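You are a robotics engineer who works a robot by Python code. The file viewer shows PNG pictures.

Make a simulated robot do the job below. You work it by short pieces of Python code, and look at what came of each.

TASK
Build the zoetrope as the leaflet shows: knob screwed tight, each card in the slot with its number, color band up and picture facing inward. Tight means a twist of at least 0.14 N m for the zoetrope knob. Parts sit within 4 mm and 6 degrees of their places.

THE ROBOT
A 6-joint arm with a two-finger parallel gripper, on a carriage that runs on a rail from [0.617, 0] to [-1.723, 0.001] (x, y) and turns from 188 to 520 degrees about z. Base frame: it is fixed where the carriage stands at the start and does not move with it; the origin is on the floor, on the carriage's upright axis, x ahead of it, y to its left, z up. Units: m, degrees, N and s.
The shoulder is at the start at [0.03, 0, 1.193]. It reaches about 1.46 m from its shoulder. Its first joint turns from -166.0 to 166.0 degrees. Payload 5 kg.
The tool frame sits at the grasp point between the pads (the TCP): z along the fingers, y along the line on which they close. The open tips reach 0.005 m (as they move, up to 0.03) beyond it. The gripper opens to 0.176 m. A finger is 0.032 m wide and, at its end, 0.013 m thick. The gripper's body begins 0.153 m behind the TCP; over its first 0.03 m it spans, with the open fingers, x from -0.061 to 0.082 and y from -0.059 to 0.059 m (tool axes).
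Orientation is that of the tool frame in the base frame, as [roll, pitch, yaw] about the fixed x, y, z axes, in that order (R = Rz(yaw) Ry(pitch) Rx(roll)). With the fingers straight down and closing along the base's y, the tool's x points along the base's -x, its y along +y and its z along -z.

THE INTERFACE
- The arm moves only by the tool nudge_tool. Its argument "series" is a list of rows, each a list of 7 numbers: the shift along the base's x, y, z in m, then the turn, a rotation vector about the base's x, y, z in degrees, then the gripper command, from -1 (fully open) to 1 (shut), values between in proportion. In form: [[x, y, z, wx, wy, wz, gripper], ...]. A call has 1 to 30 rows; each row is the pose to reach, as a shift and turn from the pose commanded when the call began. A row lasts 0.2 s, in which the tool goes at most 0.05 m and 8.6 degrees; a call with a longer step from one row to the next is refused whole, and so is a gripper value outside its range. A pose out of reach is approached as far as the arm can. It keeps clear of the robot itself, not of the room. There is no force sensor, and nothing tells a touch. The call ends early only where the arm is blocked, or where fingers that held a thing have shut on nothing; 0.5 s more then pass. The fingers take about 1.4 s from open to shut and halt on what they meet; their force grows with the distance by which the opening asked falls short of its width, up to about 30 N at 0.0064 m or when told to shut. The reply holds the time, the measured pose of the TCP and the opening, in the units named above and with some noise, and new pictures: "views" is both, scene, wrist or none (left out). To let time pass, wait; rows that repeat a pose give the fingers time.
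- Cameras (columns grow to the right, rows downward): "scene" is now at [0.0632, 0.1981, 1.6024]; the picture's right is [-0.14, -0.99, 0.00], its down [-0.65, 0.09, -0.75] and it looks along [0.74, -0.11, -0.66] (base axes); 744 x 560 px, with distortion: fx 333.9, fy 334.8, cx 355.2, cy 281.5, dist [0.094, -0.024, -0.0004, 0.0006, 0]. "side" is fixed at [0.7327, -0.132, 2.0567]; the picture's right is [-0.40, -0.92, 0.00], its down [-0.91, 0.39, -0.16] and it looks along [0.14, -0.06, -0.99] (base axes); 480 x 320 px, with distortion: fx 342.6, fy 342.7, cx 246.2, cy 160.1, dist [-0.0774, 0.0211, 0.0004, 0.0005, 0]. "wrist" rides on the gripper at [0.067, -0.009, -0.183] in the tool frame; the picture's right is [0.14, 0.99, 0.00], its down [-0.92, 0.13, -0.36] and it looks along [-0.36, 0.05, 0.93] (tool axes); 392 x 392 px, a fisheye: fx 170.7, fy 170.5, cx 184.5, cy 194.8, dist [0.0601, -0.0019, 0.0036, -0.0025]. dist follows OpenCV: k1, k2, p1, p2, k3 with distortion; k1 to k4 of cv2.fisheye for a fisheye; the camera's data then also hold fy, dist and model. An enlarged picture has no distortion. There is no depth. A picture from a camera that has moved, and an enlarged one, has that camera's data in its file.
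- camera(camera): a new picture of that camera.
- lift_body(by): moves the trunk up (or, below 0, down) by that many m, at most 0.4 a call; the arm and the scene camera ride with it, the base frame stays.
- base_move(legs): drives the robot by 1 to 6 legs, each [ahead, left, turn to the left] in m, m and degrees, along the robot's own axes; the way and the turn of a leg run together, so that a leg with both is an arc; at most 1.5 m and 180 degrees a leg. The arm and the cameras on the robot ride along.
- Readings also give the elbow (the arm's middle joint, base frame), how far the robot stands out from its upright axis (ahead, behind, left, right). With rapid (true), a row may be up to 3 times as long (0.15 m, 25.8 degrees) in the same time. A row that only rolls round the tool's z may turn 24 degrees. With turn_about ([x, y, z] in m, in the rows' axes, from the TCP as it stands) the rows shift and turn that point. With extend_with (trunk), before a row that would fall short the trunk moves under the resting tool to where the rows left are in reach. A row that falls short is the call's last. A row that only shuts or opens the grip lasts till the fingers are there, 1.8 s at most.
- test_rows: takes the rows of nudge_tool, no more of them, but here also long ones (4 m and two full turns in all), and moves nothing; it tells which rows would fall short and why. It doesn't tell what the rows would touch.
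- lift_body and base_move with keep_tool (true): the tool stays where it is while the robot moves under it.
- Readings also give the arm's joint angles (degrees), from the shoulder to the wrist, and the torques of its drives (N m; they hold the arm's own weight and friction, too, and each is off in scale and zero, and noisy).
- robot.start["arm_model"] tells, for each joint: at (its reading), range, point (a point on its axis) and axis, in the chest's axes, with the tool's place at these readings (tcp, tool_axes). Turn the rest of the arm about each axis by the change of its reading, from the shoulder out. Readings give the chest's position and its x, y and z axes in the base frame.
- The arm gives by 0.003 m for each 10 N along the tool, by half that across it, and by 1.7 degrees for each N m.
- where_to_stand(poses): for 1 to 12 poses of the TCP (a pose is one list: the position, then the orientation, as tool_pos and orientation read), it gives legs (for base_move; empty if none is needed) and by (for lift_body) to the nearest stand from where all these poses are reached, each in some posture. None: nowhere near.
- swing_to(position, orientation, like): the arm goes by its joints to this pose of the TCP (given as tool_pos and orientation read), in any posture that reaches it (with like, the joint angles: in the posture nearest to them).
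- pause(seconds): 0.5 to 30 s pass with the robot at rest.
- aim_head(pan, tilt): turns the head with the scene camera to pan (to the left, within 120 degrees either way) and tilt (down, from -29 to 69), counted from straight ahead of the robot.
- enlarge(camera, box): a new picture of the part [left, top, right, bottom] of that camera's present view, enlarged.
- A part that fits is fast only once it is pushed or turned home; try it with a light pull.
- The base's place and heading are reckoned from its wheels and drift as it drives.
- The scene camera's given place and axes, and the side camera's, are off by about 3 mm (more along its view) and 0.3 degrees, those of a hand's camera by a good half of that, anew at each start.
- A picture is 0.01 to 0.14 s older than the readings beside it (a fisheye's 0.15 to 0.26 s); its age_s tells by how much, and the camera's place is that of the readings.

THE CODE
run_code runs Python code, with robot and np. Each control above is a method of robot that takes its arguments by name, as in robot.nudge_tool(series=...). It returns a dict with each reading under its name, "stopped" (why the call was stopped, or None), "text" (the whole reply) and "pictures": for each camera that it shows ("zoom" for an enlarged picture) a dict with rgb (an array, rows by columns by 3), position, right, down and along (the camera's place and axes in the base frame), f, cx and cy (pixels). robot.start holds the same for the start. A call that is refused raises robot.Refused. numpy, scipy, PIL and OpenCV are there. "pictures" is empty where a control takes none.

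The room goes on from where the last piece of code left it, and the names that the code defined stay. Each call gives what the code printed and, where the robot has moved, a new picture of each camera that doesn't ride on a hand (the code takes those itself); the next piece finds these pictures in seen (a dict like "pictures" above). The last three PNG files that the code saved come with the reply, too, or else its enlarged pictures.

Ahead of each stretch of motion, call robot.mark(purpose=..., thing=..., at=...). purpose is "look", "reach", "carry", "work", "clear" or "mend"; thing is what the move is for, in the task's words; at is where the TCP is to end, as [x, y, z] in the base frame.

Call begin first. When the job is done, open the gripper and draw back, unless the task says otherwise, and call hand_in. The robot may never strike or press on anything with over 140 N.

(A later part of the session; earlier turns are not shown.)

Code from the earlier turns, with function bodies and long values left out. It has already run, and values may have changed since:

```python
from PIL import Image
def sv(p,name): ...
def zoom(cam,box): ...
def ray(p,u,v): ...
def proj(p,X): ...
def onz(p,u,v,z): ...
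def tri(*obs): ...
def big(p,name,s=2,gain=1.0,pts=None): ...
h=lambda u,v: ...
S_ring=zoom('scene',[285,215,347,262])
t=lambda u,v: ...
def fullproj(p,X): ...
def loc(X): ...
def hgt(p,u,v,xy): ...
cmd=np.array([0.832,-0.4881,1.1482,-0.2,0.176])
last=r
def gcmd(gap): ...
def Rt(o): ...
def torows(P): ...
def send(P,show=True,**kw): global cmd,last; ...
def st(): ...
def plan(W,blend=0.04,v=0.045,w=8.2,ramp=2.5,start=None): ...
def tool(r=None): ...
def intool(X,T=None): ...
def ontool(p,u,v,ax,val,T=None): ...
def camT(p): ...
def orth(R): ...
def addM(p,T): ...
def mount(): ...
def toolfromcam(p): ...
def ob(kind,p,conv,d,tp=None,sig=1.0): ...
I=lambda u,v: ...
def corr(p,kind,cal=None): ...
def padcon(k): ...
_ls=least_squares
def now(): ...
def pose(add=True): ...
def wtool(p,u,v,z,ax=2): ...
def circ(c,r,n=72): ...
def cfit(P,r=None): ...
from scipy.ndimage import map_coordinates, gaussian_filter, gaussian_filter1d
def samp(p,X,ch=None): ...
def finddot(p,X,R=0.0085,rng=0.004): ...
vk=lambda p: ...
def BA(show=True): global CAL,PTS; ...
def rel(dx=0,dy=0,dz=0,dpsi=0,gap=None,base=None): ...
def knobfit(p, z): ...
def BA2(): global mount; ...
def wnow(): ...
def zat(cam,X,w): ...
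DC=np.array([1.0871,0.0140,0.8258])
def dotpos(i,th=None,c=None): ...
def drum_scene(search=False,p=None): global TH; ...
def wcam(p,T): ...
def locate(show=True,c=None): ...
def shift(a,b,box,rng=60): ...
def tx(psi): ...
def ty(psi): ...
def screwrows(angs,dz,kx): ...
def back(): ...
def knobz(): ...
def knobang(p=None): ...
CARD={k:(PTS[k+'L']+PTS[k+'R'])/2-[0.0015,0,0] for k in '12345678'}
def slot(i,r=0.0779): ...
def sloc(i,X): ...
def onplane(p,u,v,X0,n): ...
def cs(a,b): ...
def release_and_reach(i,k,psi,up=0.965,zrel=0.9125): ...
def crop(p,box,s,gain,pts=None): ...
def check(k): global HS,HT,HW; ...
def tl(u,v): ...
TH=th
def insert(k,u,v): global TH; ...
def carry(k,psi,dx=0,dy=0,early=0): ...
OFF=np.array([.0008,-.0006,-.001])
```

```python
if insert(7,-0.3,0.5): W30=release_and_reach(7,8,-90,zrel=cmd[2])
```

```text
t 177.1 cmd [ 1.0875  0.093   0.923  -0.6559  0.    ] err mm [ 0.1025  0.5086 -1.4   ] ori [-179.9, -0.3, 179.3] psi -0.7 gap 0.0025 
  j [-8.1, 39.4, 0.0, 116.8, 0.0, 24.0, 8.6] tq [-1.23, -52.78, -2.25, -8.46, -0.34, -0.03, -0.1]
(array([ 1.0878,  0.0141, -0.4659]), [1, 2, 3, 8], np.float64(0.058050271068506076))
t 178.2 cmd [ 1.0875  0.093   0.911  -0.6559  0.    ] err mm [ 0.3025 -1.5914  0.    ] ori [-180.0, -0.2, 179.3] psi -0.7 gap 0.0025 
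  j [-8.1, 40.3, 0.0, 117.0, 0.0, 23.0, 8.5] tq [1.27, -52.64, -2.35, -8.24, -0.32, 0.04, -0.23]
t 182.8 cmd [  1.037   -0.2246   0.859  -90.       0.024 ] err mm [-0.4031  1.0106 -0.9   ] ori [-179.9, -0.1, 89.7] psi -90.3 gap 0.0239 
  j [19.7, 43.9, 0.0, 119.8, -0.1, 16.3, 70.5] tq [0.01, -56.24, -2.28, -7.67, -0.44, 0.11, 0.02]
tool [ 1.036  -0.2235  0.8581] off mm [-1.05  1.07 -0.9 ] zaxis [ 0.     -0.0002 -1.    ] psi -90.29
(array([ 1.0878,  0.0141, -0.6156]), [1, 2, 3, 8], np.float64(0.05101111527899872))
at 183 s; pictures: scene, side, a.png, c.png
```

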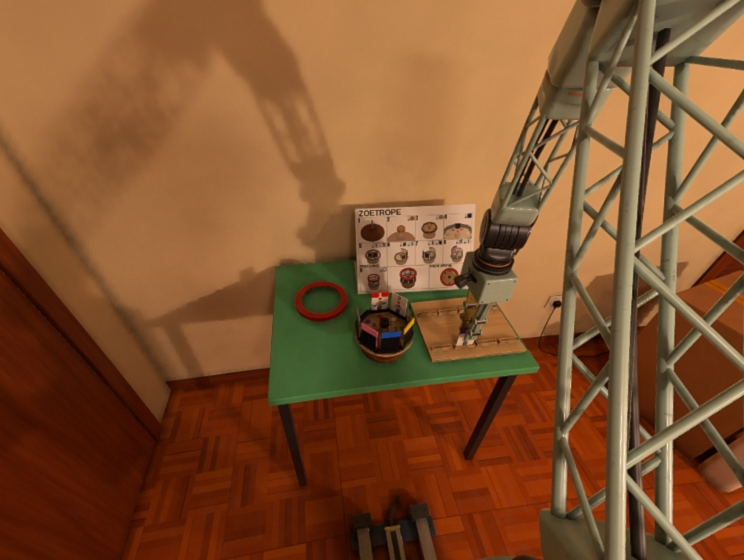

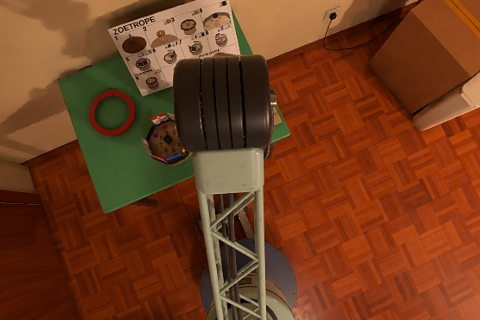

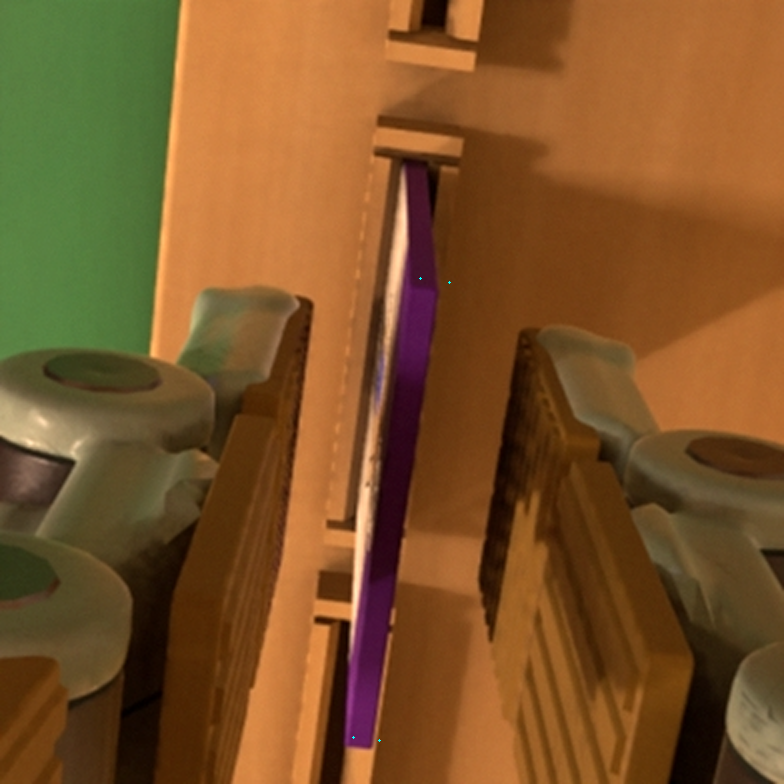

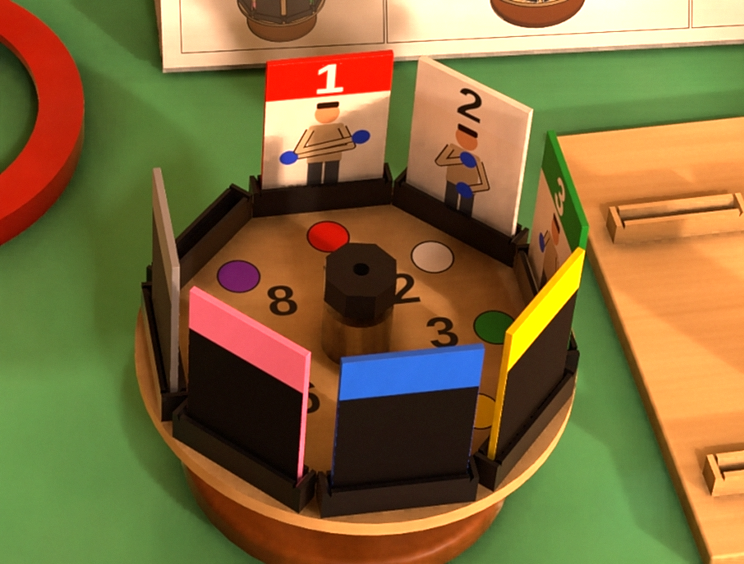

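```python
SR=zat('scene',[1.301,.19,.775],70); DR=zoom('side',[73,85,153,138])
carry(8,-45,dx=-0.8,dy=-0.5,early=5)
```

```text
gap 0.0028
21
t 188.6 cmd [  1.142    0.0691   0.934  -45.6156   0.    ] err mm [ 0.4278 -1.9886 -1.8   ] ori [179.8, 0.0, 134.6] psi -45.4 gap 0.0028 
  j [-5.6, 40.9, 0.0, 110.1, 0.2, 28.9, 50.6] tq [0.58, -57.35, -3.14, -11.03, -0.39, 0.03, -0.08]
LOC [2, 3, 4, 5, 6, 7, 8] tool [1.1425 0.068  0.9321] off [ 0.5  -1.08 -1.93] z [ 0.0007  0.0011 -1.    ] psi -45.47 res 0.44
nominal bottom in slot frame [-0.4455 -0.1083 20.7659] base [-0.2426 -0.389  20.7659]
at 189 s; pictures: scene, side, a.png
```

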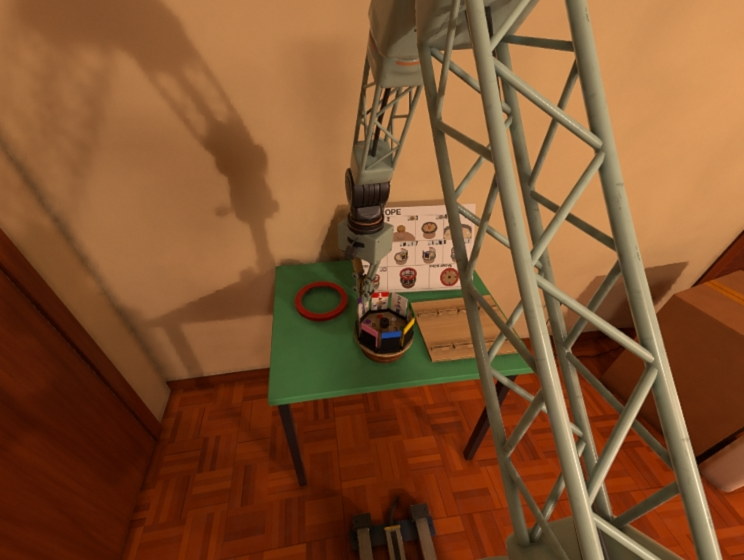

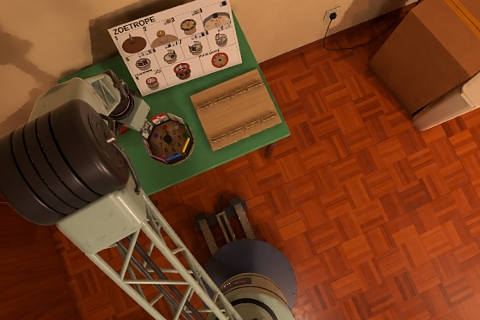

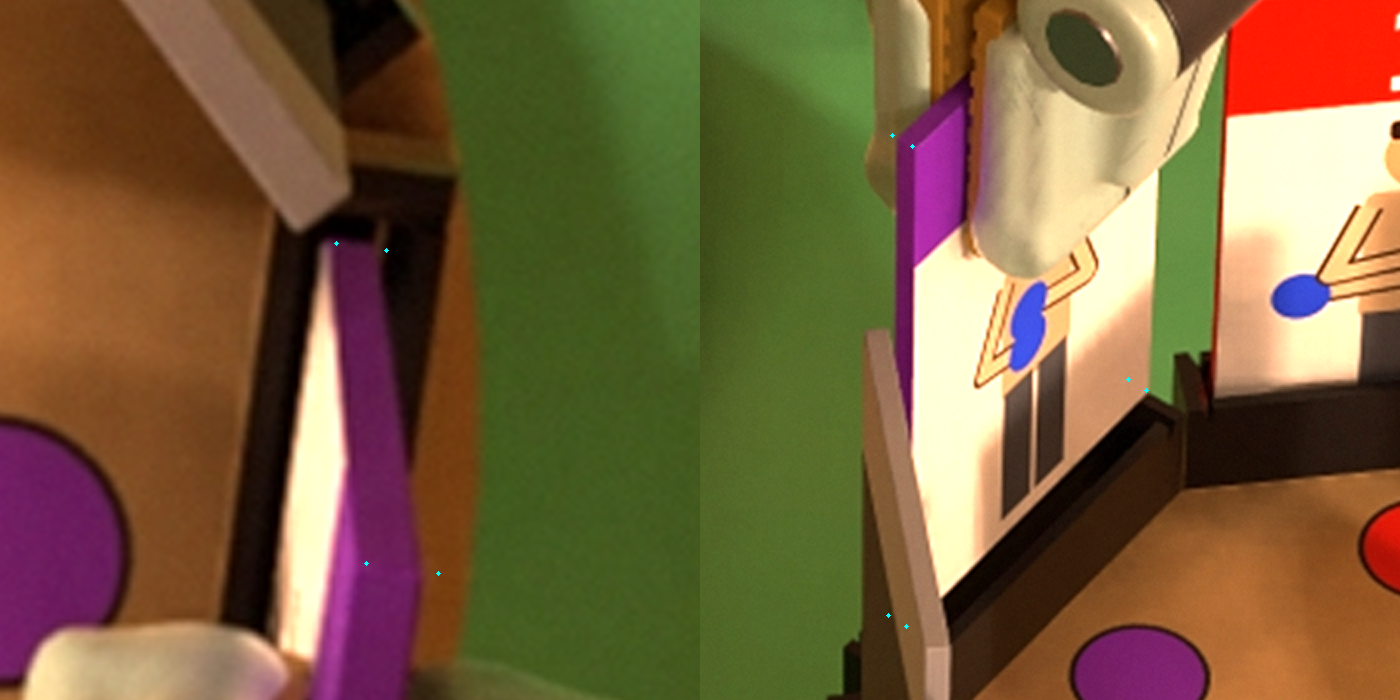

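```python
print(insert(8,-0.3,0.4))
def redness(V): return (V[...,0]-V[...,1])/(V[...,0]+V[...,1]+10)
def ringedge(p,c,R,angs,sign,rng=.006):
    a=np.radians(angs); D=np.stack([np.cos(a),np.sin(a),0*a],1); rr=np.arange(R-rng,R+rng,.0001)
    V=redness(samp(p,np.array(c)+rr[None,:,None]*D[:,None])); ok=~np.isnan(V).any(1); G=gaussian_filter1d(np.nan_to_num(V),4,axis=1,order=1)*sign; i=G.argmax(1); ok&=G.max(1)>.008
    return (np.array(c)+rr[i][:,None]*D)[ok]
def rfit(Q,R=None):
    f=(lambda x:np.hypot(Q[:,0]-x[0],Q[:,1]-x[1])-(R or x[2])); x0=cfit(Q); s=_ls(f,x0 if R is None else x0[:2],loss='soft_l1',f_scale=2e-4); return s.x,len(Q),np.median(np.abs(s.fun))
for z in (.777,.778,.779):
    c=[1.301,.190,z]
    print(z,'scene outer far',rfit(ringedge(corr(SR,'s'),c,.0925,np.arange(-85,85,3),-1)),'inner near',rfit(ringedge(corr(SR,'s'),c,.0705,np.arange(95,265,3),1)))
    print('   side outer',rfit(ringedge(corr(DR,'d'),c,.0925,np.arange(-55,115,3),-1)),'inner',rfit(ringedge(corr(DR,'d'),c,.0705,np.arange(125,295,3),1)))
big(SR,'a.png',2,2.2); Image.fromarray(crop(S_ring,(150,100,650,330),3,3.5)).save('b.png')
```

```text
t 189.7 cmd [  1.1425   0.0692   0.923  -45.6156   0.    ] err mm [ 0.932 -1.054 -1.1  ] ori [179.9, 0.0, 134.4] psi -45.6 gap 0.0028 
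  j [-5.5, 41.7, 0.0, 110.1, 0.3, 28.0, 50.6] tq [1.55, -57.89, -2.61, -11.09, -0.2, 0.2, -0.45]
(array([ 1.0876,  0.0139, -0.6887]), [1, 2, 3, 8], np.float64(0.06242133950557897))
t 190.9 cmd [  1.1425   0.0692   0.911  -45.6156   0.    ] err mm [-0.168 -1.154  0.4  ] ori [179.8, 0.0, 134.4] psi -45.6 gap 0.0028 
  j [-5.5, 42.6, 0.0, 110.2, 0.3, 27.1, 50.6] tq [-1.97, -55.6, -4.49, -10.47, -0.58, 0.07, -0.36]
True
0.777 scene outer far (array([1.3015, 0.1914, 0.0922]), 57, np.float64(5.6697396463051275e-05)) inner near (array([1.3013, 0.1913, 0.0707]), 57, np.float64(4.513355307993183e-05))
   side outer (array([1.3011, 0.1914, 0.0924]), 57, np.float64(8.785675849165564e-05)) inner (array([1.301 , 0.1914, 0.0703]), 57, np.float64(5.0203414931823676e-05))
0.778 scene outer far (array([1.3004, 0.1914, 0.0922]), 57, np.float64(4.85985617818957e-05)) inner near (array([1.3003, 0.1913, 0.0706]), 57, np.float64(4.2045400528392674e-05))
   side outer (array([1.3007, 0.1912, 0.0923]), 57, np.float64(9.180873089209562e-05)) inner (array([1.3005, 0.1912, 0.0702]), 57, np.float64(6.321064419904932e-05))
0.779 scene outer far (array([1.2994, 0.1914, 0.092 ]), 57, np.float64(5.120650669337978e-05)) inner near (array([1.2993, 0.1913, 0.0705]), 57, np.float64(3.5119015097409556e-05))
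   side outer (array([1.3003, 0.1909, 0.0923]), 57, np.float64(8.509296414555001e-05)) inner (array([1.3001, 0.1909, 0.0702]), 57, np.float64(6.0458906628688136e-05))
at 191 s; pictures: scene, side, a.png, b.png
```

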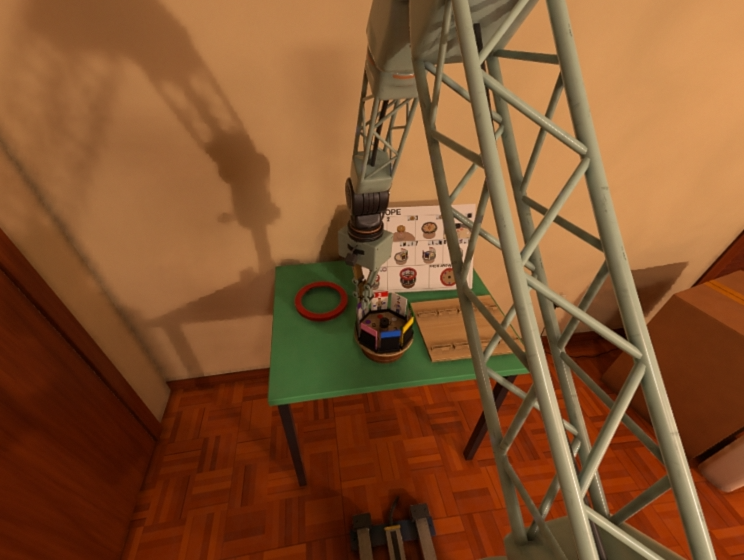

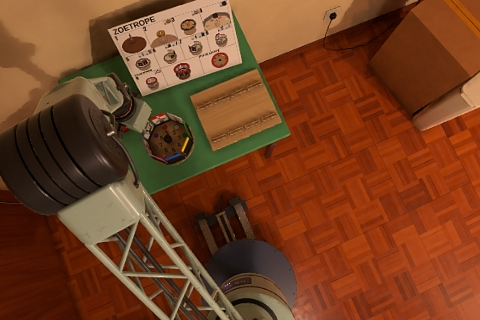

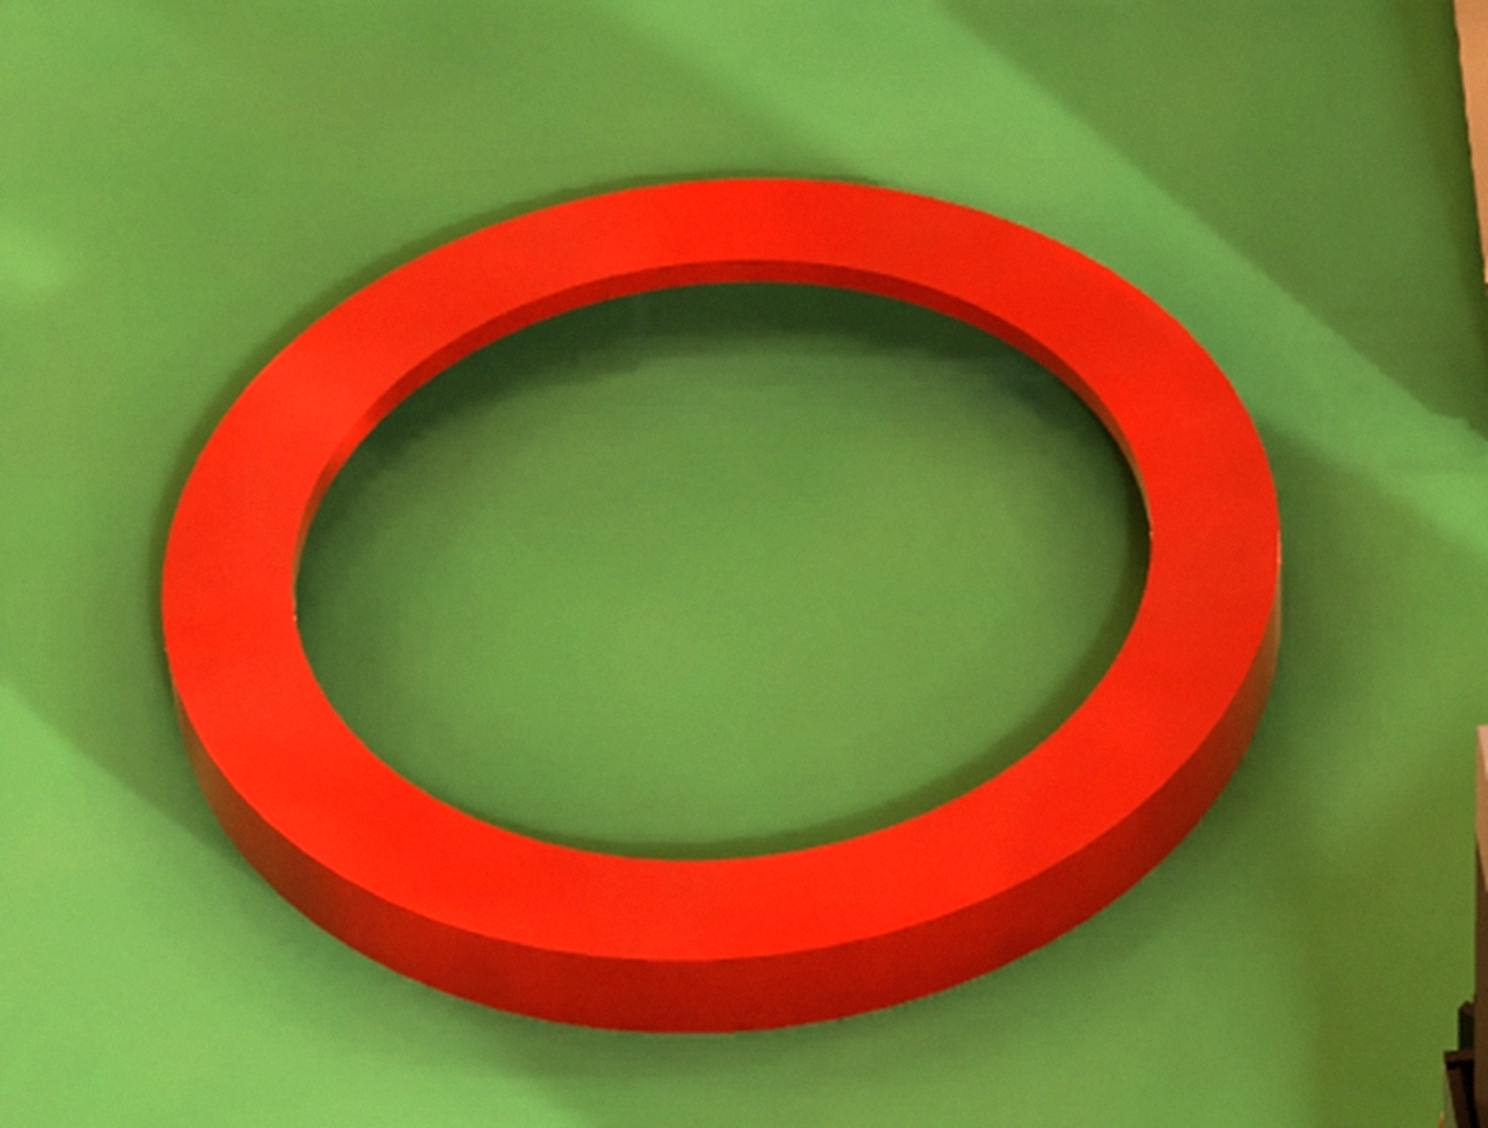

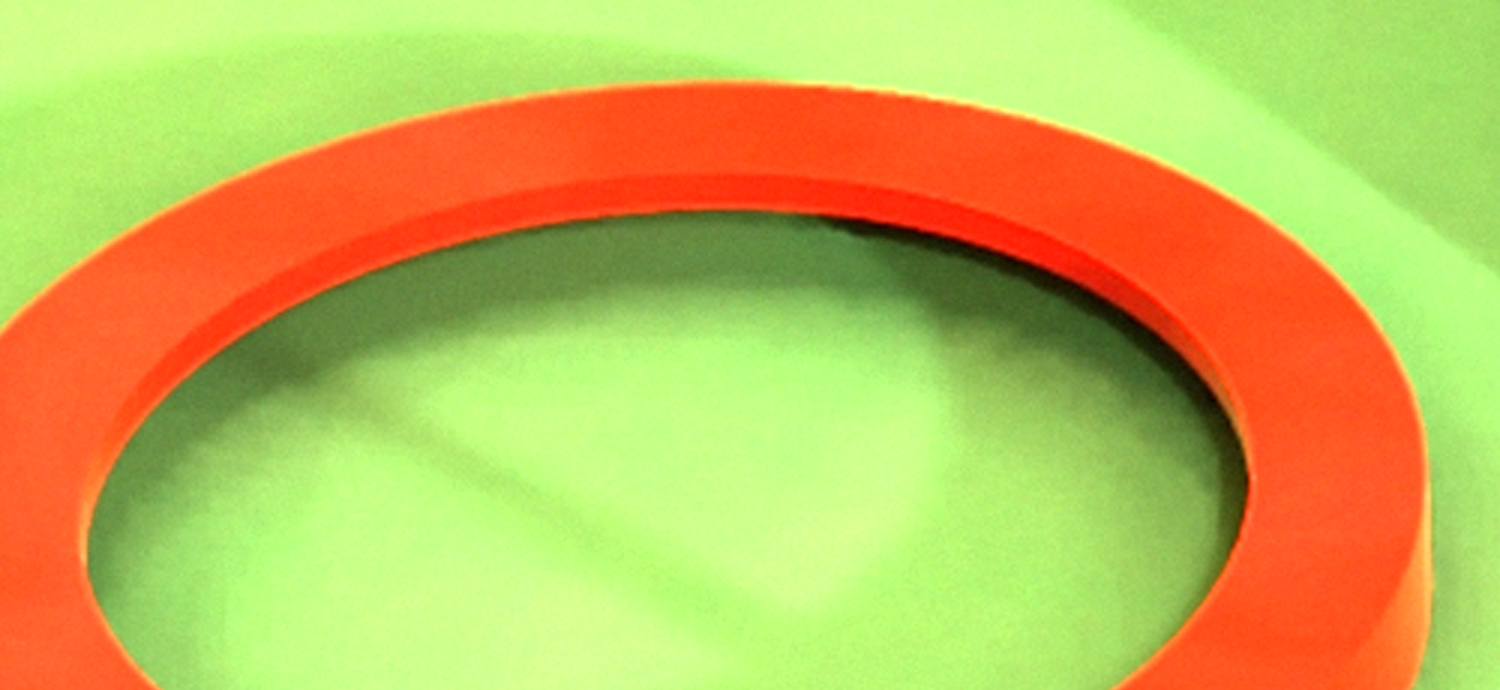

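```python
robot.mark(purpose='clear',thing='card 8',at=[float(cmd[0]),float(cmd[1]),0.965])
send([rel(gap=0.024)],show=False)
RG=np.array([1.3008,0.2718,0.7915]); tg=RG-np.array([.0006,-.0003,-.001])
robot.mark(purpose='reach',thing='ring',at=[float(x) for x in RG])
a0=cmd.copy(); a0[2]=0.945; a=cmd.copy(); a[2]=0.975
P=plan([a0,a,[tg[0],tg[1],0.95,0,.05],[tg[0],tg[1],0.84,0,.05],[*tg,0,.044]],blend=[0.001,0.03,0.08,0.001],v=0.04,ramp=4)
print(robot.test_rows(series=torows(P))['text'])
send(P+[P[-1]]); pose()
W40=zoom('wrist',[150,150,220,220]); big(W40,'a.png',2,1.6)
SC=zat('scene',DC+[0,0,.04],100); DCd=zat('side',DC+[0,0,.06],96); big(SC,'c.png',1,1.6); big(DCd,'b.png',3,1.8)
```

```text
every row is in reach
t 195.6 cmd [1.3002 0.2721 0.7925 0.     0.044 ] err mm [ 1.1  0.  -0.9] ori [-180.0, -0.2, -179.8] psi 0.2 gap 0.0452 
  j [-17.3, 61.8, 0.0, 79.0, 0.0, 39.4, 17.0] tq [0.37, -72.5, -1.22, -14.15, -0.18, -0.1, -0.22]
tool [1.3015 0.2713 0.7911] off mm [ 1.34 -0.82 -1.38] zaxis [-0.0022 -0.0013 -1.    ] psi 0.11
at 196 s; pictures: scene, side, a.png, c.png, b.png
```

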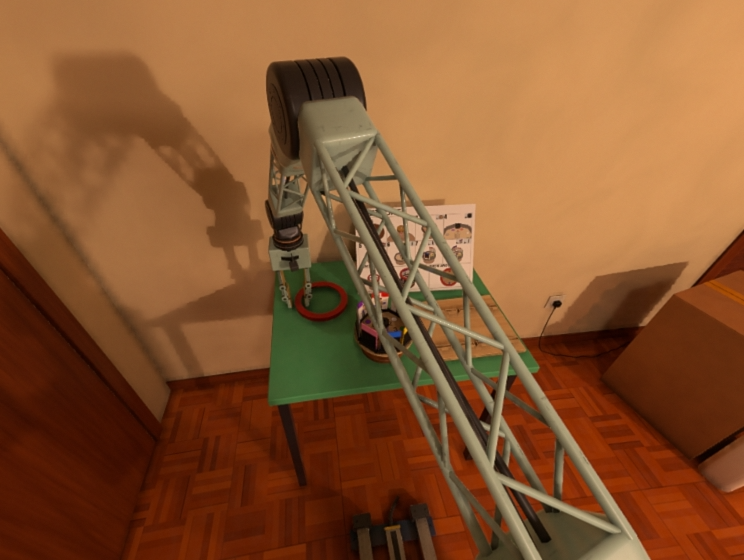

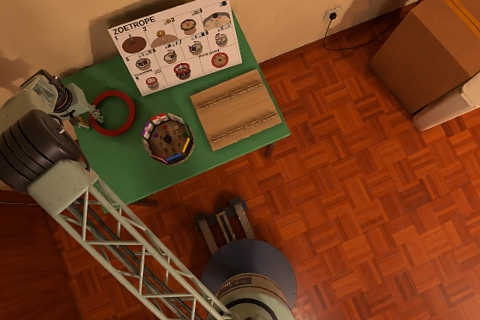

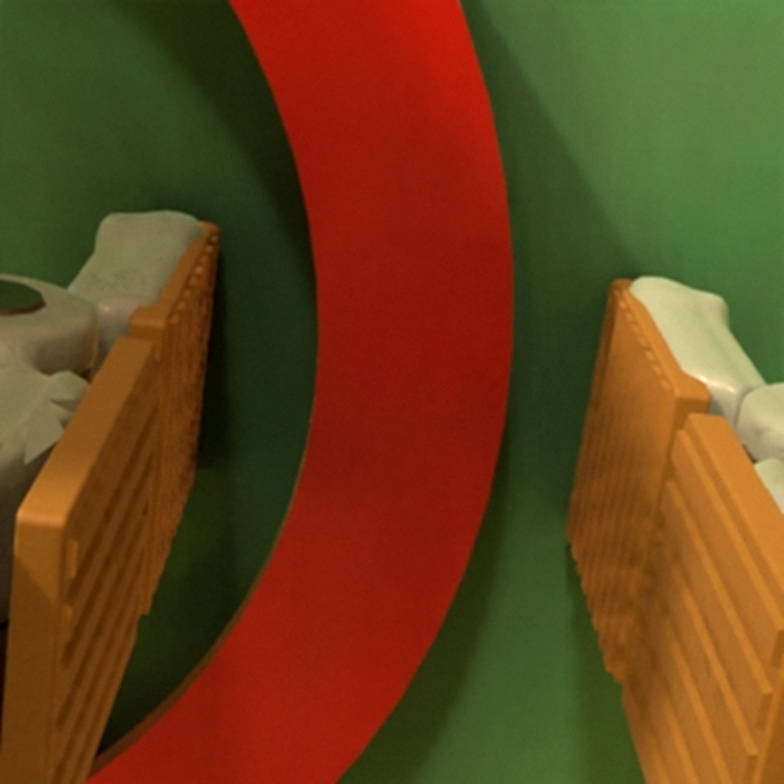

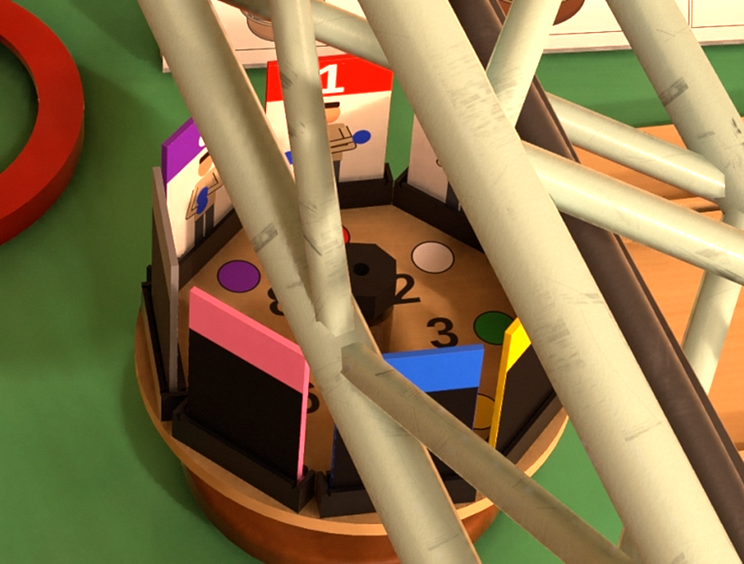

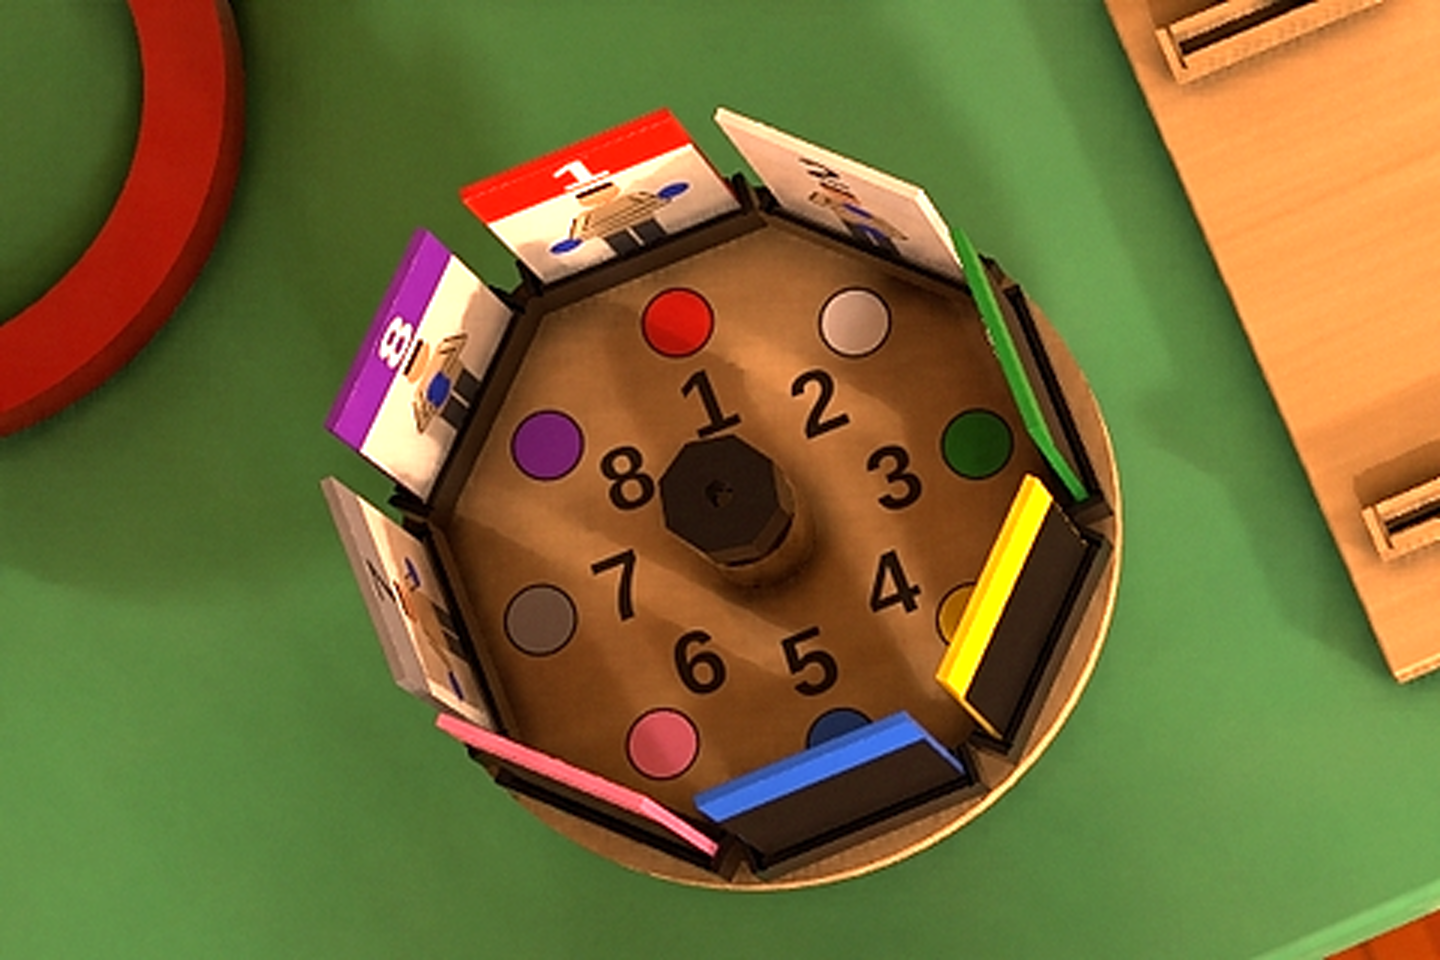

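```python
dq=corr(DCd,'d'); Q=np.array([onz(dq,*t(*uv),.911) for uv in [(459,189),(668,107),(720,106),(922,189),(965,226),(1046,425),(1044,483),(949,686),(909,723),(701,807),(640,810),(435,727),(400,686),(320,484),(324,427),(420,227)]])
CT=cfit(Q); print(CT,(np.hypot(*(Q[:,:2]-CT[:2]).T)*1000).round(1))
send([rel(gap=0)]); assert 0.018<last['finger_gap']<0.027
tg=np.array([CT[0],CT[1]+0.0805,0.950])-np.array([.0006,-.0008,-.001])
robot.mark(purpose='carry',thing='ring',at=[float(CT[0]),float(CT[1]+0.0805),0.930])
a=cmd.copy(); a[2]=0.985
P=plan([a,[tg[0],tg[1],0.99,0,0],[*tg,0,0]],blend=[0.07,0.035],v=0.032,ramp=4)
send(P+[P[-1]]); T=locate()
S41=zat('scene',[*CT[:2],.91],100); D41=zat('side',[*CT[:2],.91],96); W41=zoom('wrist',[50,100,230,280])
big(S41,'a.png',2,1.6); big(D41,'b.png',2,1.8); big(W41,'c.png',2,1.6)
```

```text
[1.0866 0.0138 0.0839] [84.  83.8 84.  83.3 84.2 84.5 84.3 83.8 83.6 83.4 84.1 84.5 83.7 84.3 83.9 83.7]
t 196.4 cmd [1.3002 0.2721 0.7925 0.     0.    ] err mm [ 1.2  0.1 -1.1] ori [-180.0, -0.2, -179.8] psi 0.2 gap 0.0217 
  j [-17.3, 61.8, 0.0, 79.1, 0.1, 39.3, 16.9] tq [-0.37, -73.44, -2.71, -13.57, -0.19, -0.13, -0.18]
t 200.8 cmd [1.086  0.0951 0.951  0.     0.    ] err mm [ 0.7283  0.9661 -0.6   ] ori [-180.0, -0.2, -179.8] psi 0.2 gap 0.0217 
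  j [-8.3, 37.1, 0.0, 116.5, 0.2, 26.7, 7.8] tq [-1.19, -53.55, -2.77, -9.36, -0.4, -0.04, -0.18]
LOC [1, 2, 3, 4, 5] tool [1.0877 0.095  0.9487] off [ 1.78 -0.15 -2.25] z [-0.0047 -0.0014 -1.    ] psi 0.27 res 0.49
at 201 s; pictures: scene, side, a.png, b.png, c.png
```

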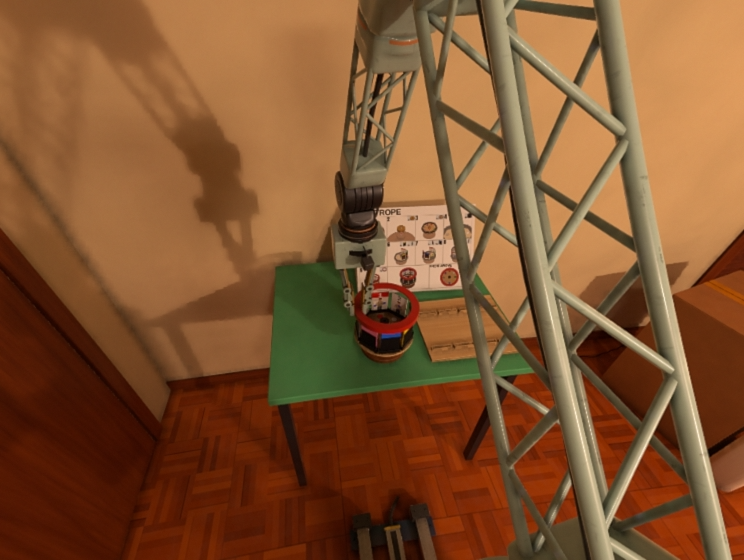

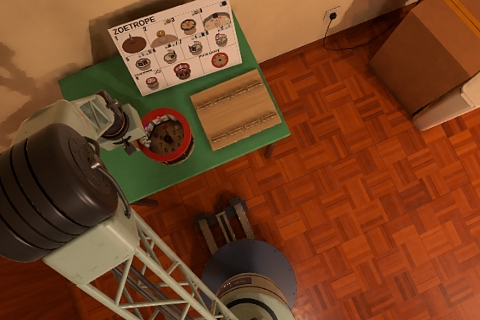

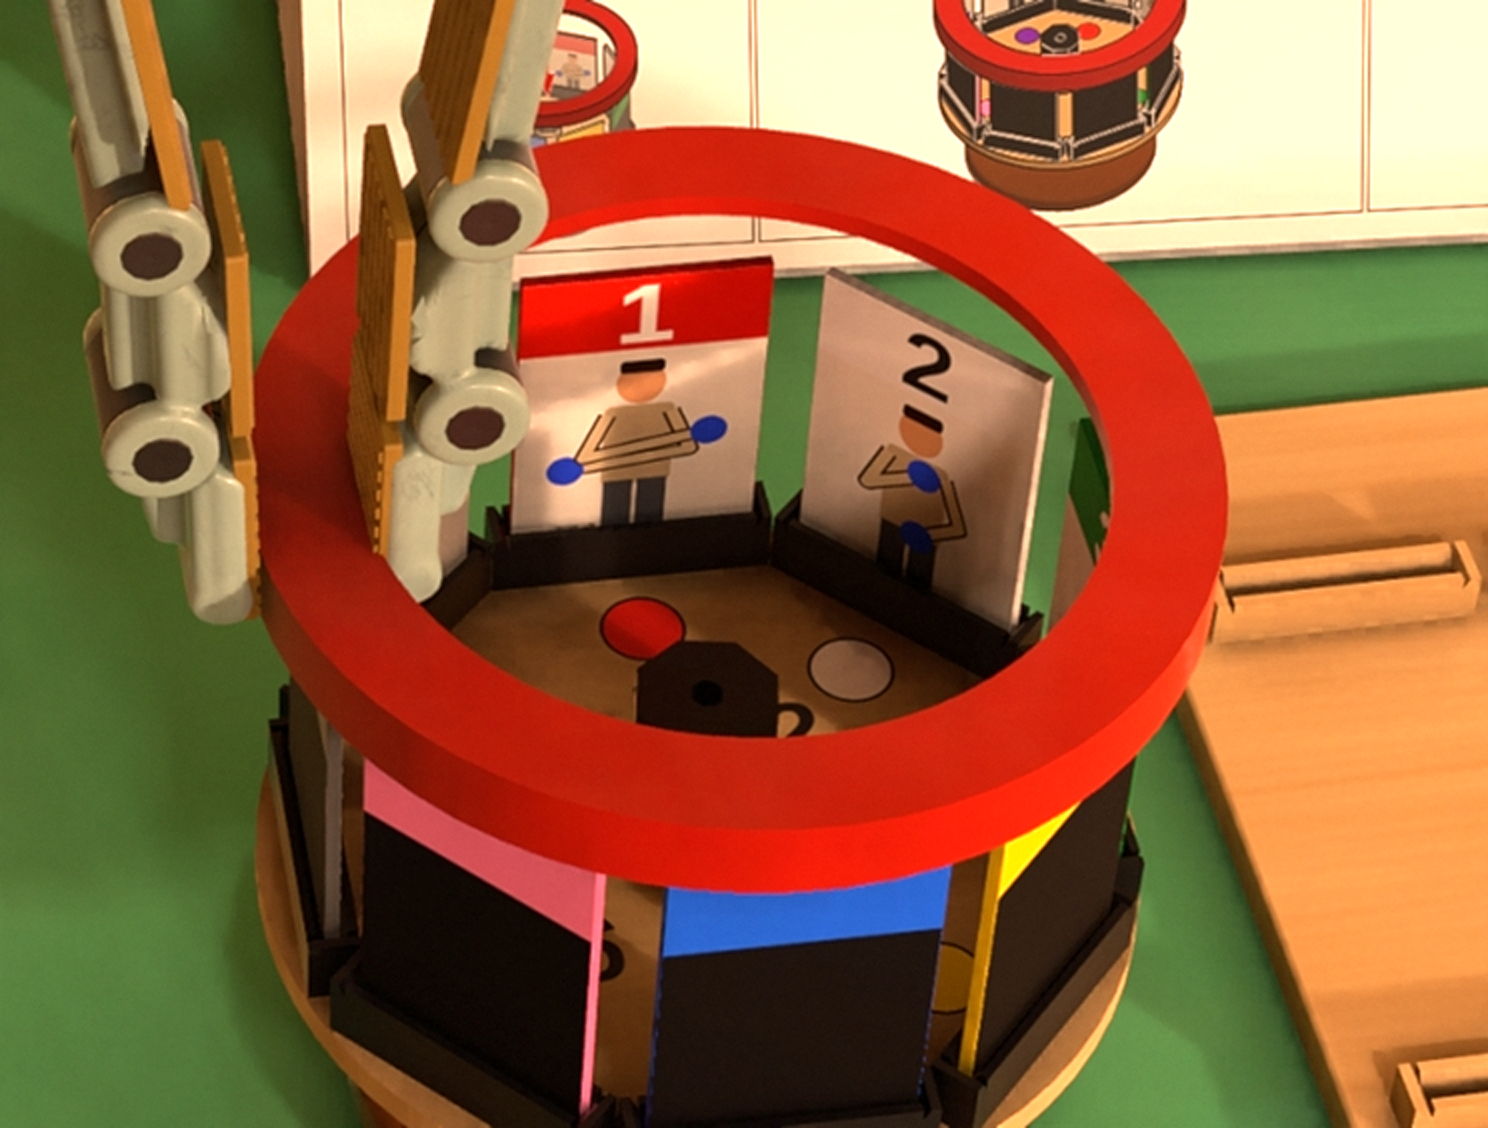

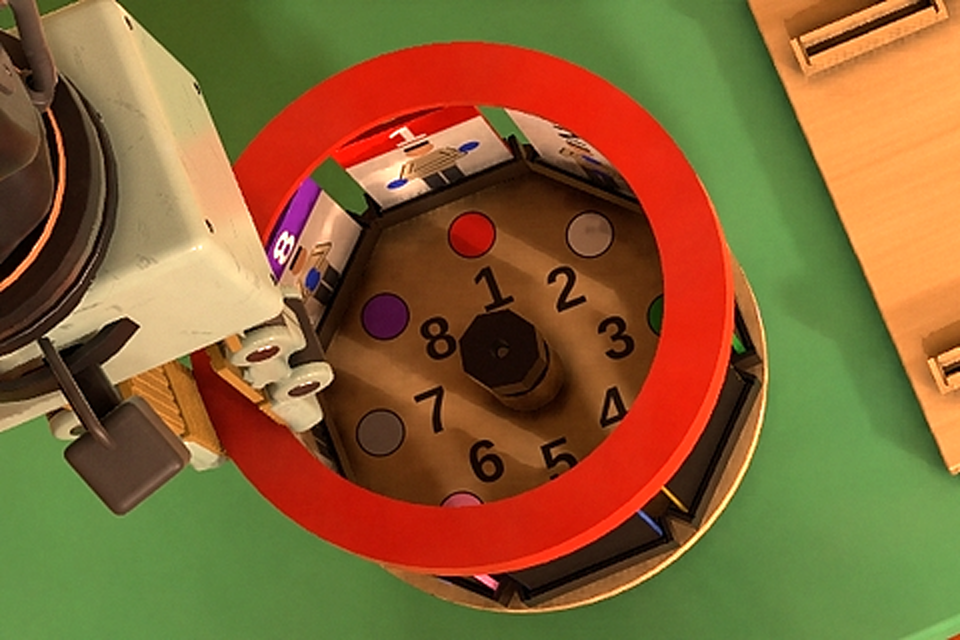

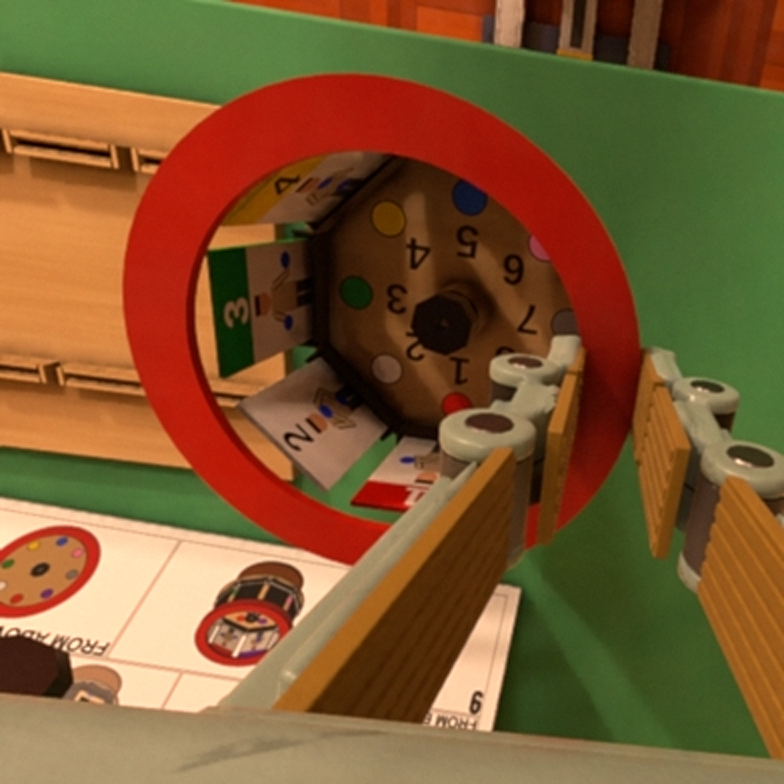

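```python
def ringpose(obs,z0):
    def f(x):
        n=np.array([x[3],x[4],1.]); return [ (np.linalg.norm(onplane(p,u,v,x[:3],n)-x[:3])-R)*1000 for p,(u,v),R in obs]
    s=_ls(f,[CT[0],CT[1],z0,0,0],x_scale=.001); return s.x,np.std(s.fun)
s=corr(S41,'s'); d=corr(D41,'d'); w=wcam(W41,T)
obs=[(s,h(*uv),.0923) for uv in [(700,126),(900,154),(1100,263),(1227,490),(290,308),(760,829)]]+[(s,h(*uv),.0704) for uv in [(760,738),(520,684),(1000,669),(1113,490),(700,195)]]
obs+=[(d,h(*uv),.0923) for uv in [(460,41),(600,78),(700,187),(300,102),(250,487),(460,569),(725,305)]]+[(d,h(*uv),.0704) for uv in [(665,300),(460,506),(600,451),(340,476)]]
x,e=ringpose(obs,.936); print(x,e,(x[:2]-CT[:2])*1000)
ow=[(w,h(*uv),.0923) for uv in [(350,73),(123,280),(639,350),(200,476),(500,120),(180,143),(300,546)]]+[(w,h(*uv),.0704) for uv in [(360,151),(579,320),(500,197)]]
print(ringpose(ow,.936),ringpose(obs+ow,.936))
print('height',hgt(s,*h(758,893),onz(s,*h(760,829),x[2])), 'card1 top',hgt(s,*h(772,256),slot(1,.0794)+[0,-.026,0]))
```

```text
[ 1.0868  0.0139  0.9374 -0.0001  0.0069] 0.6949810527515485 [0.2541 0.1085]
(array([ 1.087 ,  0.0137,  0.9312, -0.0282,  0.0701]), np.float64(0.3674619272476518)) (array([ 1.0874,  0.014 ,  0.9366, -0.002 ,  0.0072]), np.float64(0.7655769413487377))
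height [0.9962 0.0277 0.9203] card1 top [ 1.1664 -0.0134  0.9106]
at 201 s; pictures: none, as the robot has not moved
```

```python
send([rel(-0.3,0,z) for z in (-2,-6,-10,-14,-18,-20.5,-21.5)])
S42=zat('scene',[*CT[:2],.91],100); D42=zat('side',[*CT[:2],.91],96); W42=zoom('wrist',[50,100,230,280])
big(S42,'a.png',2,1.6); big(W42,'c.png',2,1.6)
```

```text
t 202.7 cmd [1.0857 0.0951 0.9295 0.     0.    ] err mm [1.1283 0.5661 0.6   ] ori [-180.0, -0.1, -179.8] psi 0.2 gap 0.0217 
  j [-8.2, 38.6, 0.0, 117.0, 0.1, 24.5, 7.8] tq [0.03, -51.31, -2.37, -8.65, -0.47, 0.34, 0.09]
at 203 s; pictures: scene, side, a.png, c.png
```

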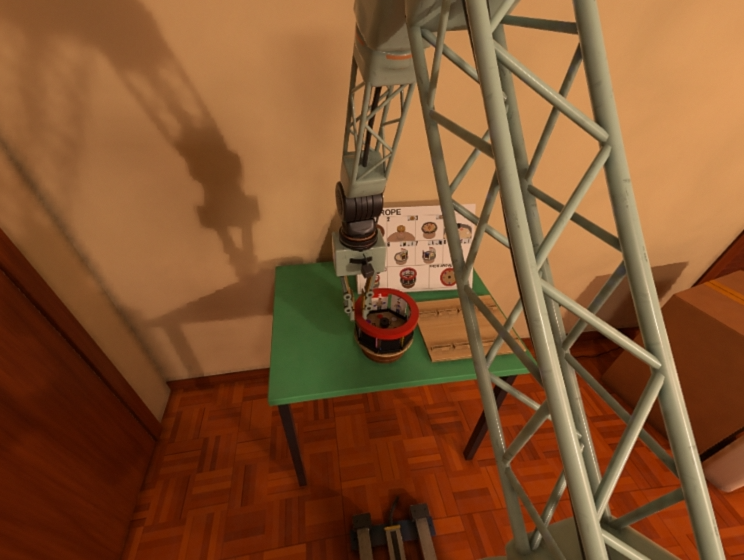

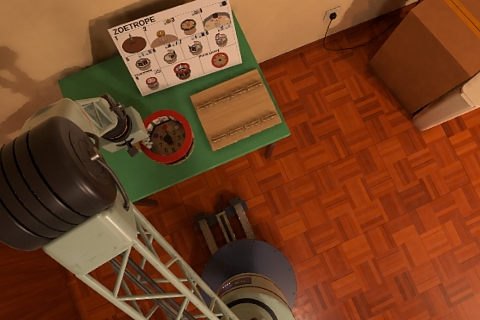

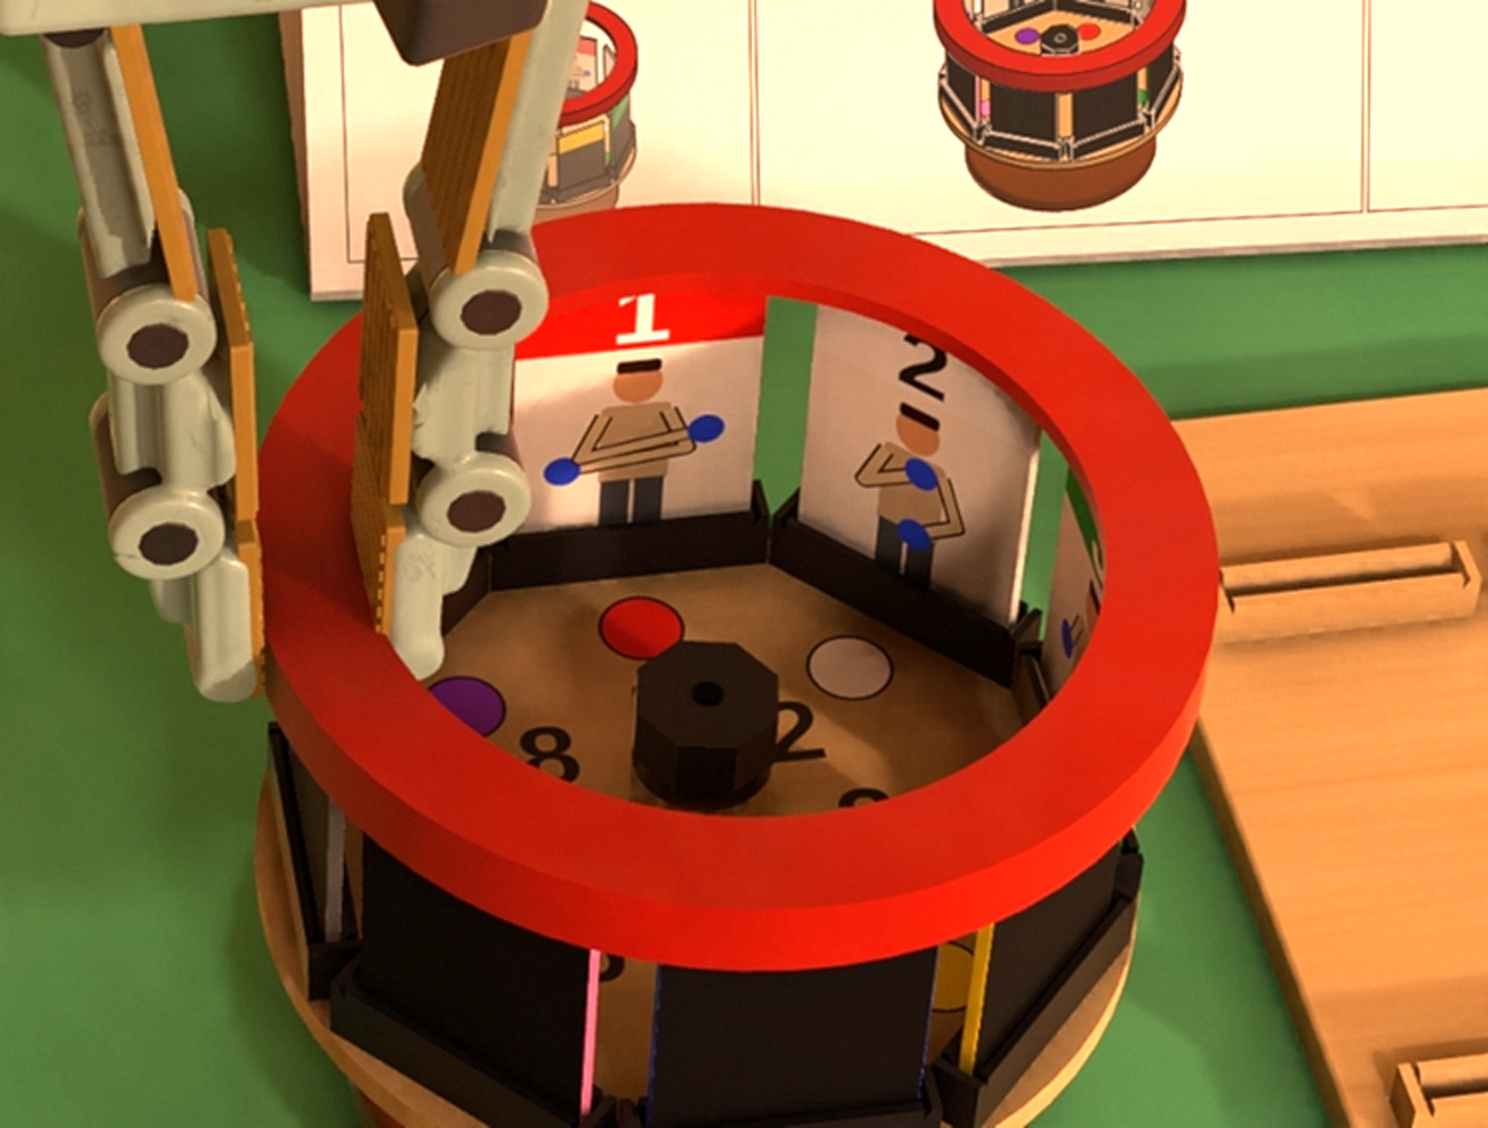

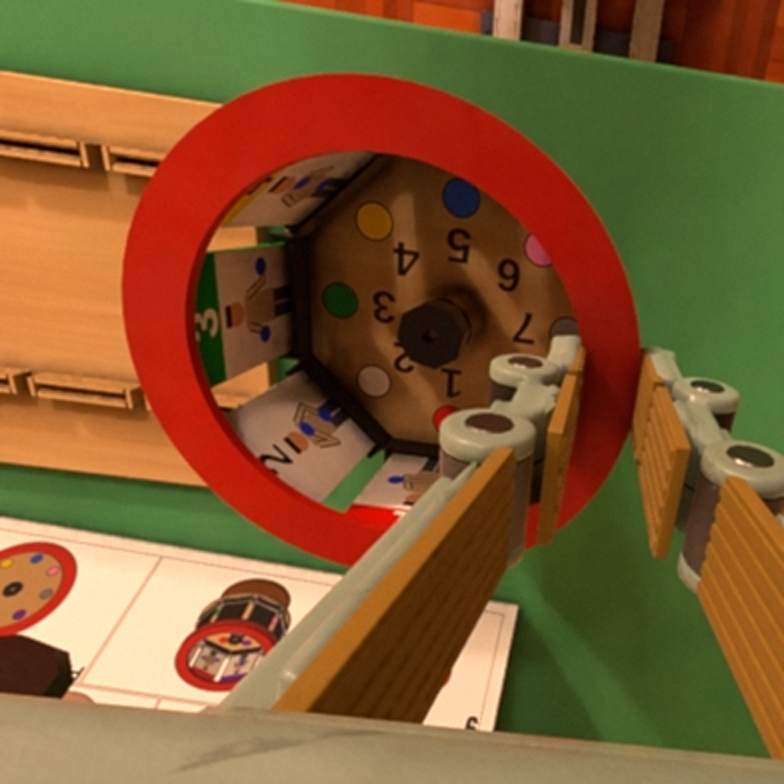

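```python
s=corr(S42,'s'); uv=[(700,203),(1218,565),(760,909),(905,233),(360,314),(1174,423)]
for z in (.914,.916,.918): print(z,cfit([onz(s,*h(*q),z) for q in uv]))
c=cfit([onz(s,*h(*q),.916) for q in uv])
if abs(c[0]-1.087)<.002:
    robot.mark(purpose='clear',thing='ring',at=[1.02,0.11,1.09])
    send([rel(gap=0.046)],show=False)
    a=cmd.copy(); a[2]=1.03
    send(plan([a,[1.02,0.11,1.09,0,0.176]],blend=0.04,v=0.035,ramp=4))
    S43=zat('scene',[*CT[:2],.87],110); D43=zat('side',[*CT[:2],.90],96); W43=zat('wrist',[*CT[:2],.87],110)
    big(S43,'a.png',2,1.6); big(D43,'b.png',2,1.8); big(W43,'c.png',2,1.8)
```

```text
0.914 [1.0892 0.0117 0.0924]
0.916 [1.0873 0.0122 0.0921]
0.918 [1.0855 0.0128 0.0919]
t 205.8 cmd [1.02  0.11  1.09  0.    0.176] err mm [ 1.2  1.  -0.6] ori [-179.9, 0.2, -179.9] psi 0.1 gap 0.1756 
  j [-10.7, 23.1, 0.0, 120.4, -0.3, 36.4, 10.7] tq [-0.51, -41.57, -2.63, -13.64, -0.61, 0.1, -0.04]
at 206 s; pictures: scene, side, a.png, b.png, c.png
```

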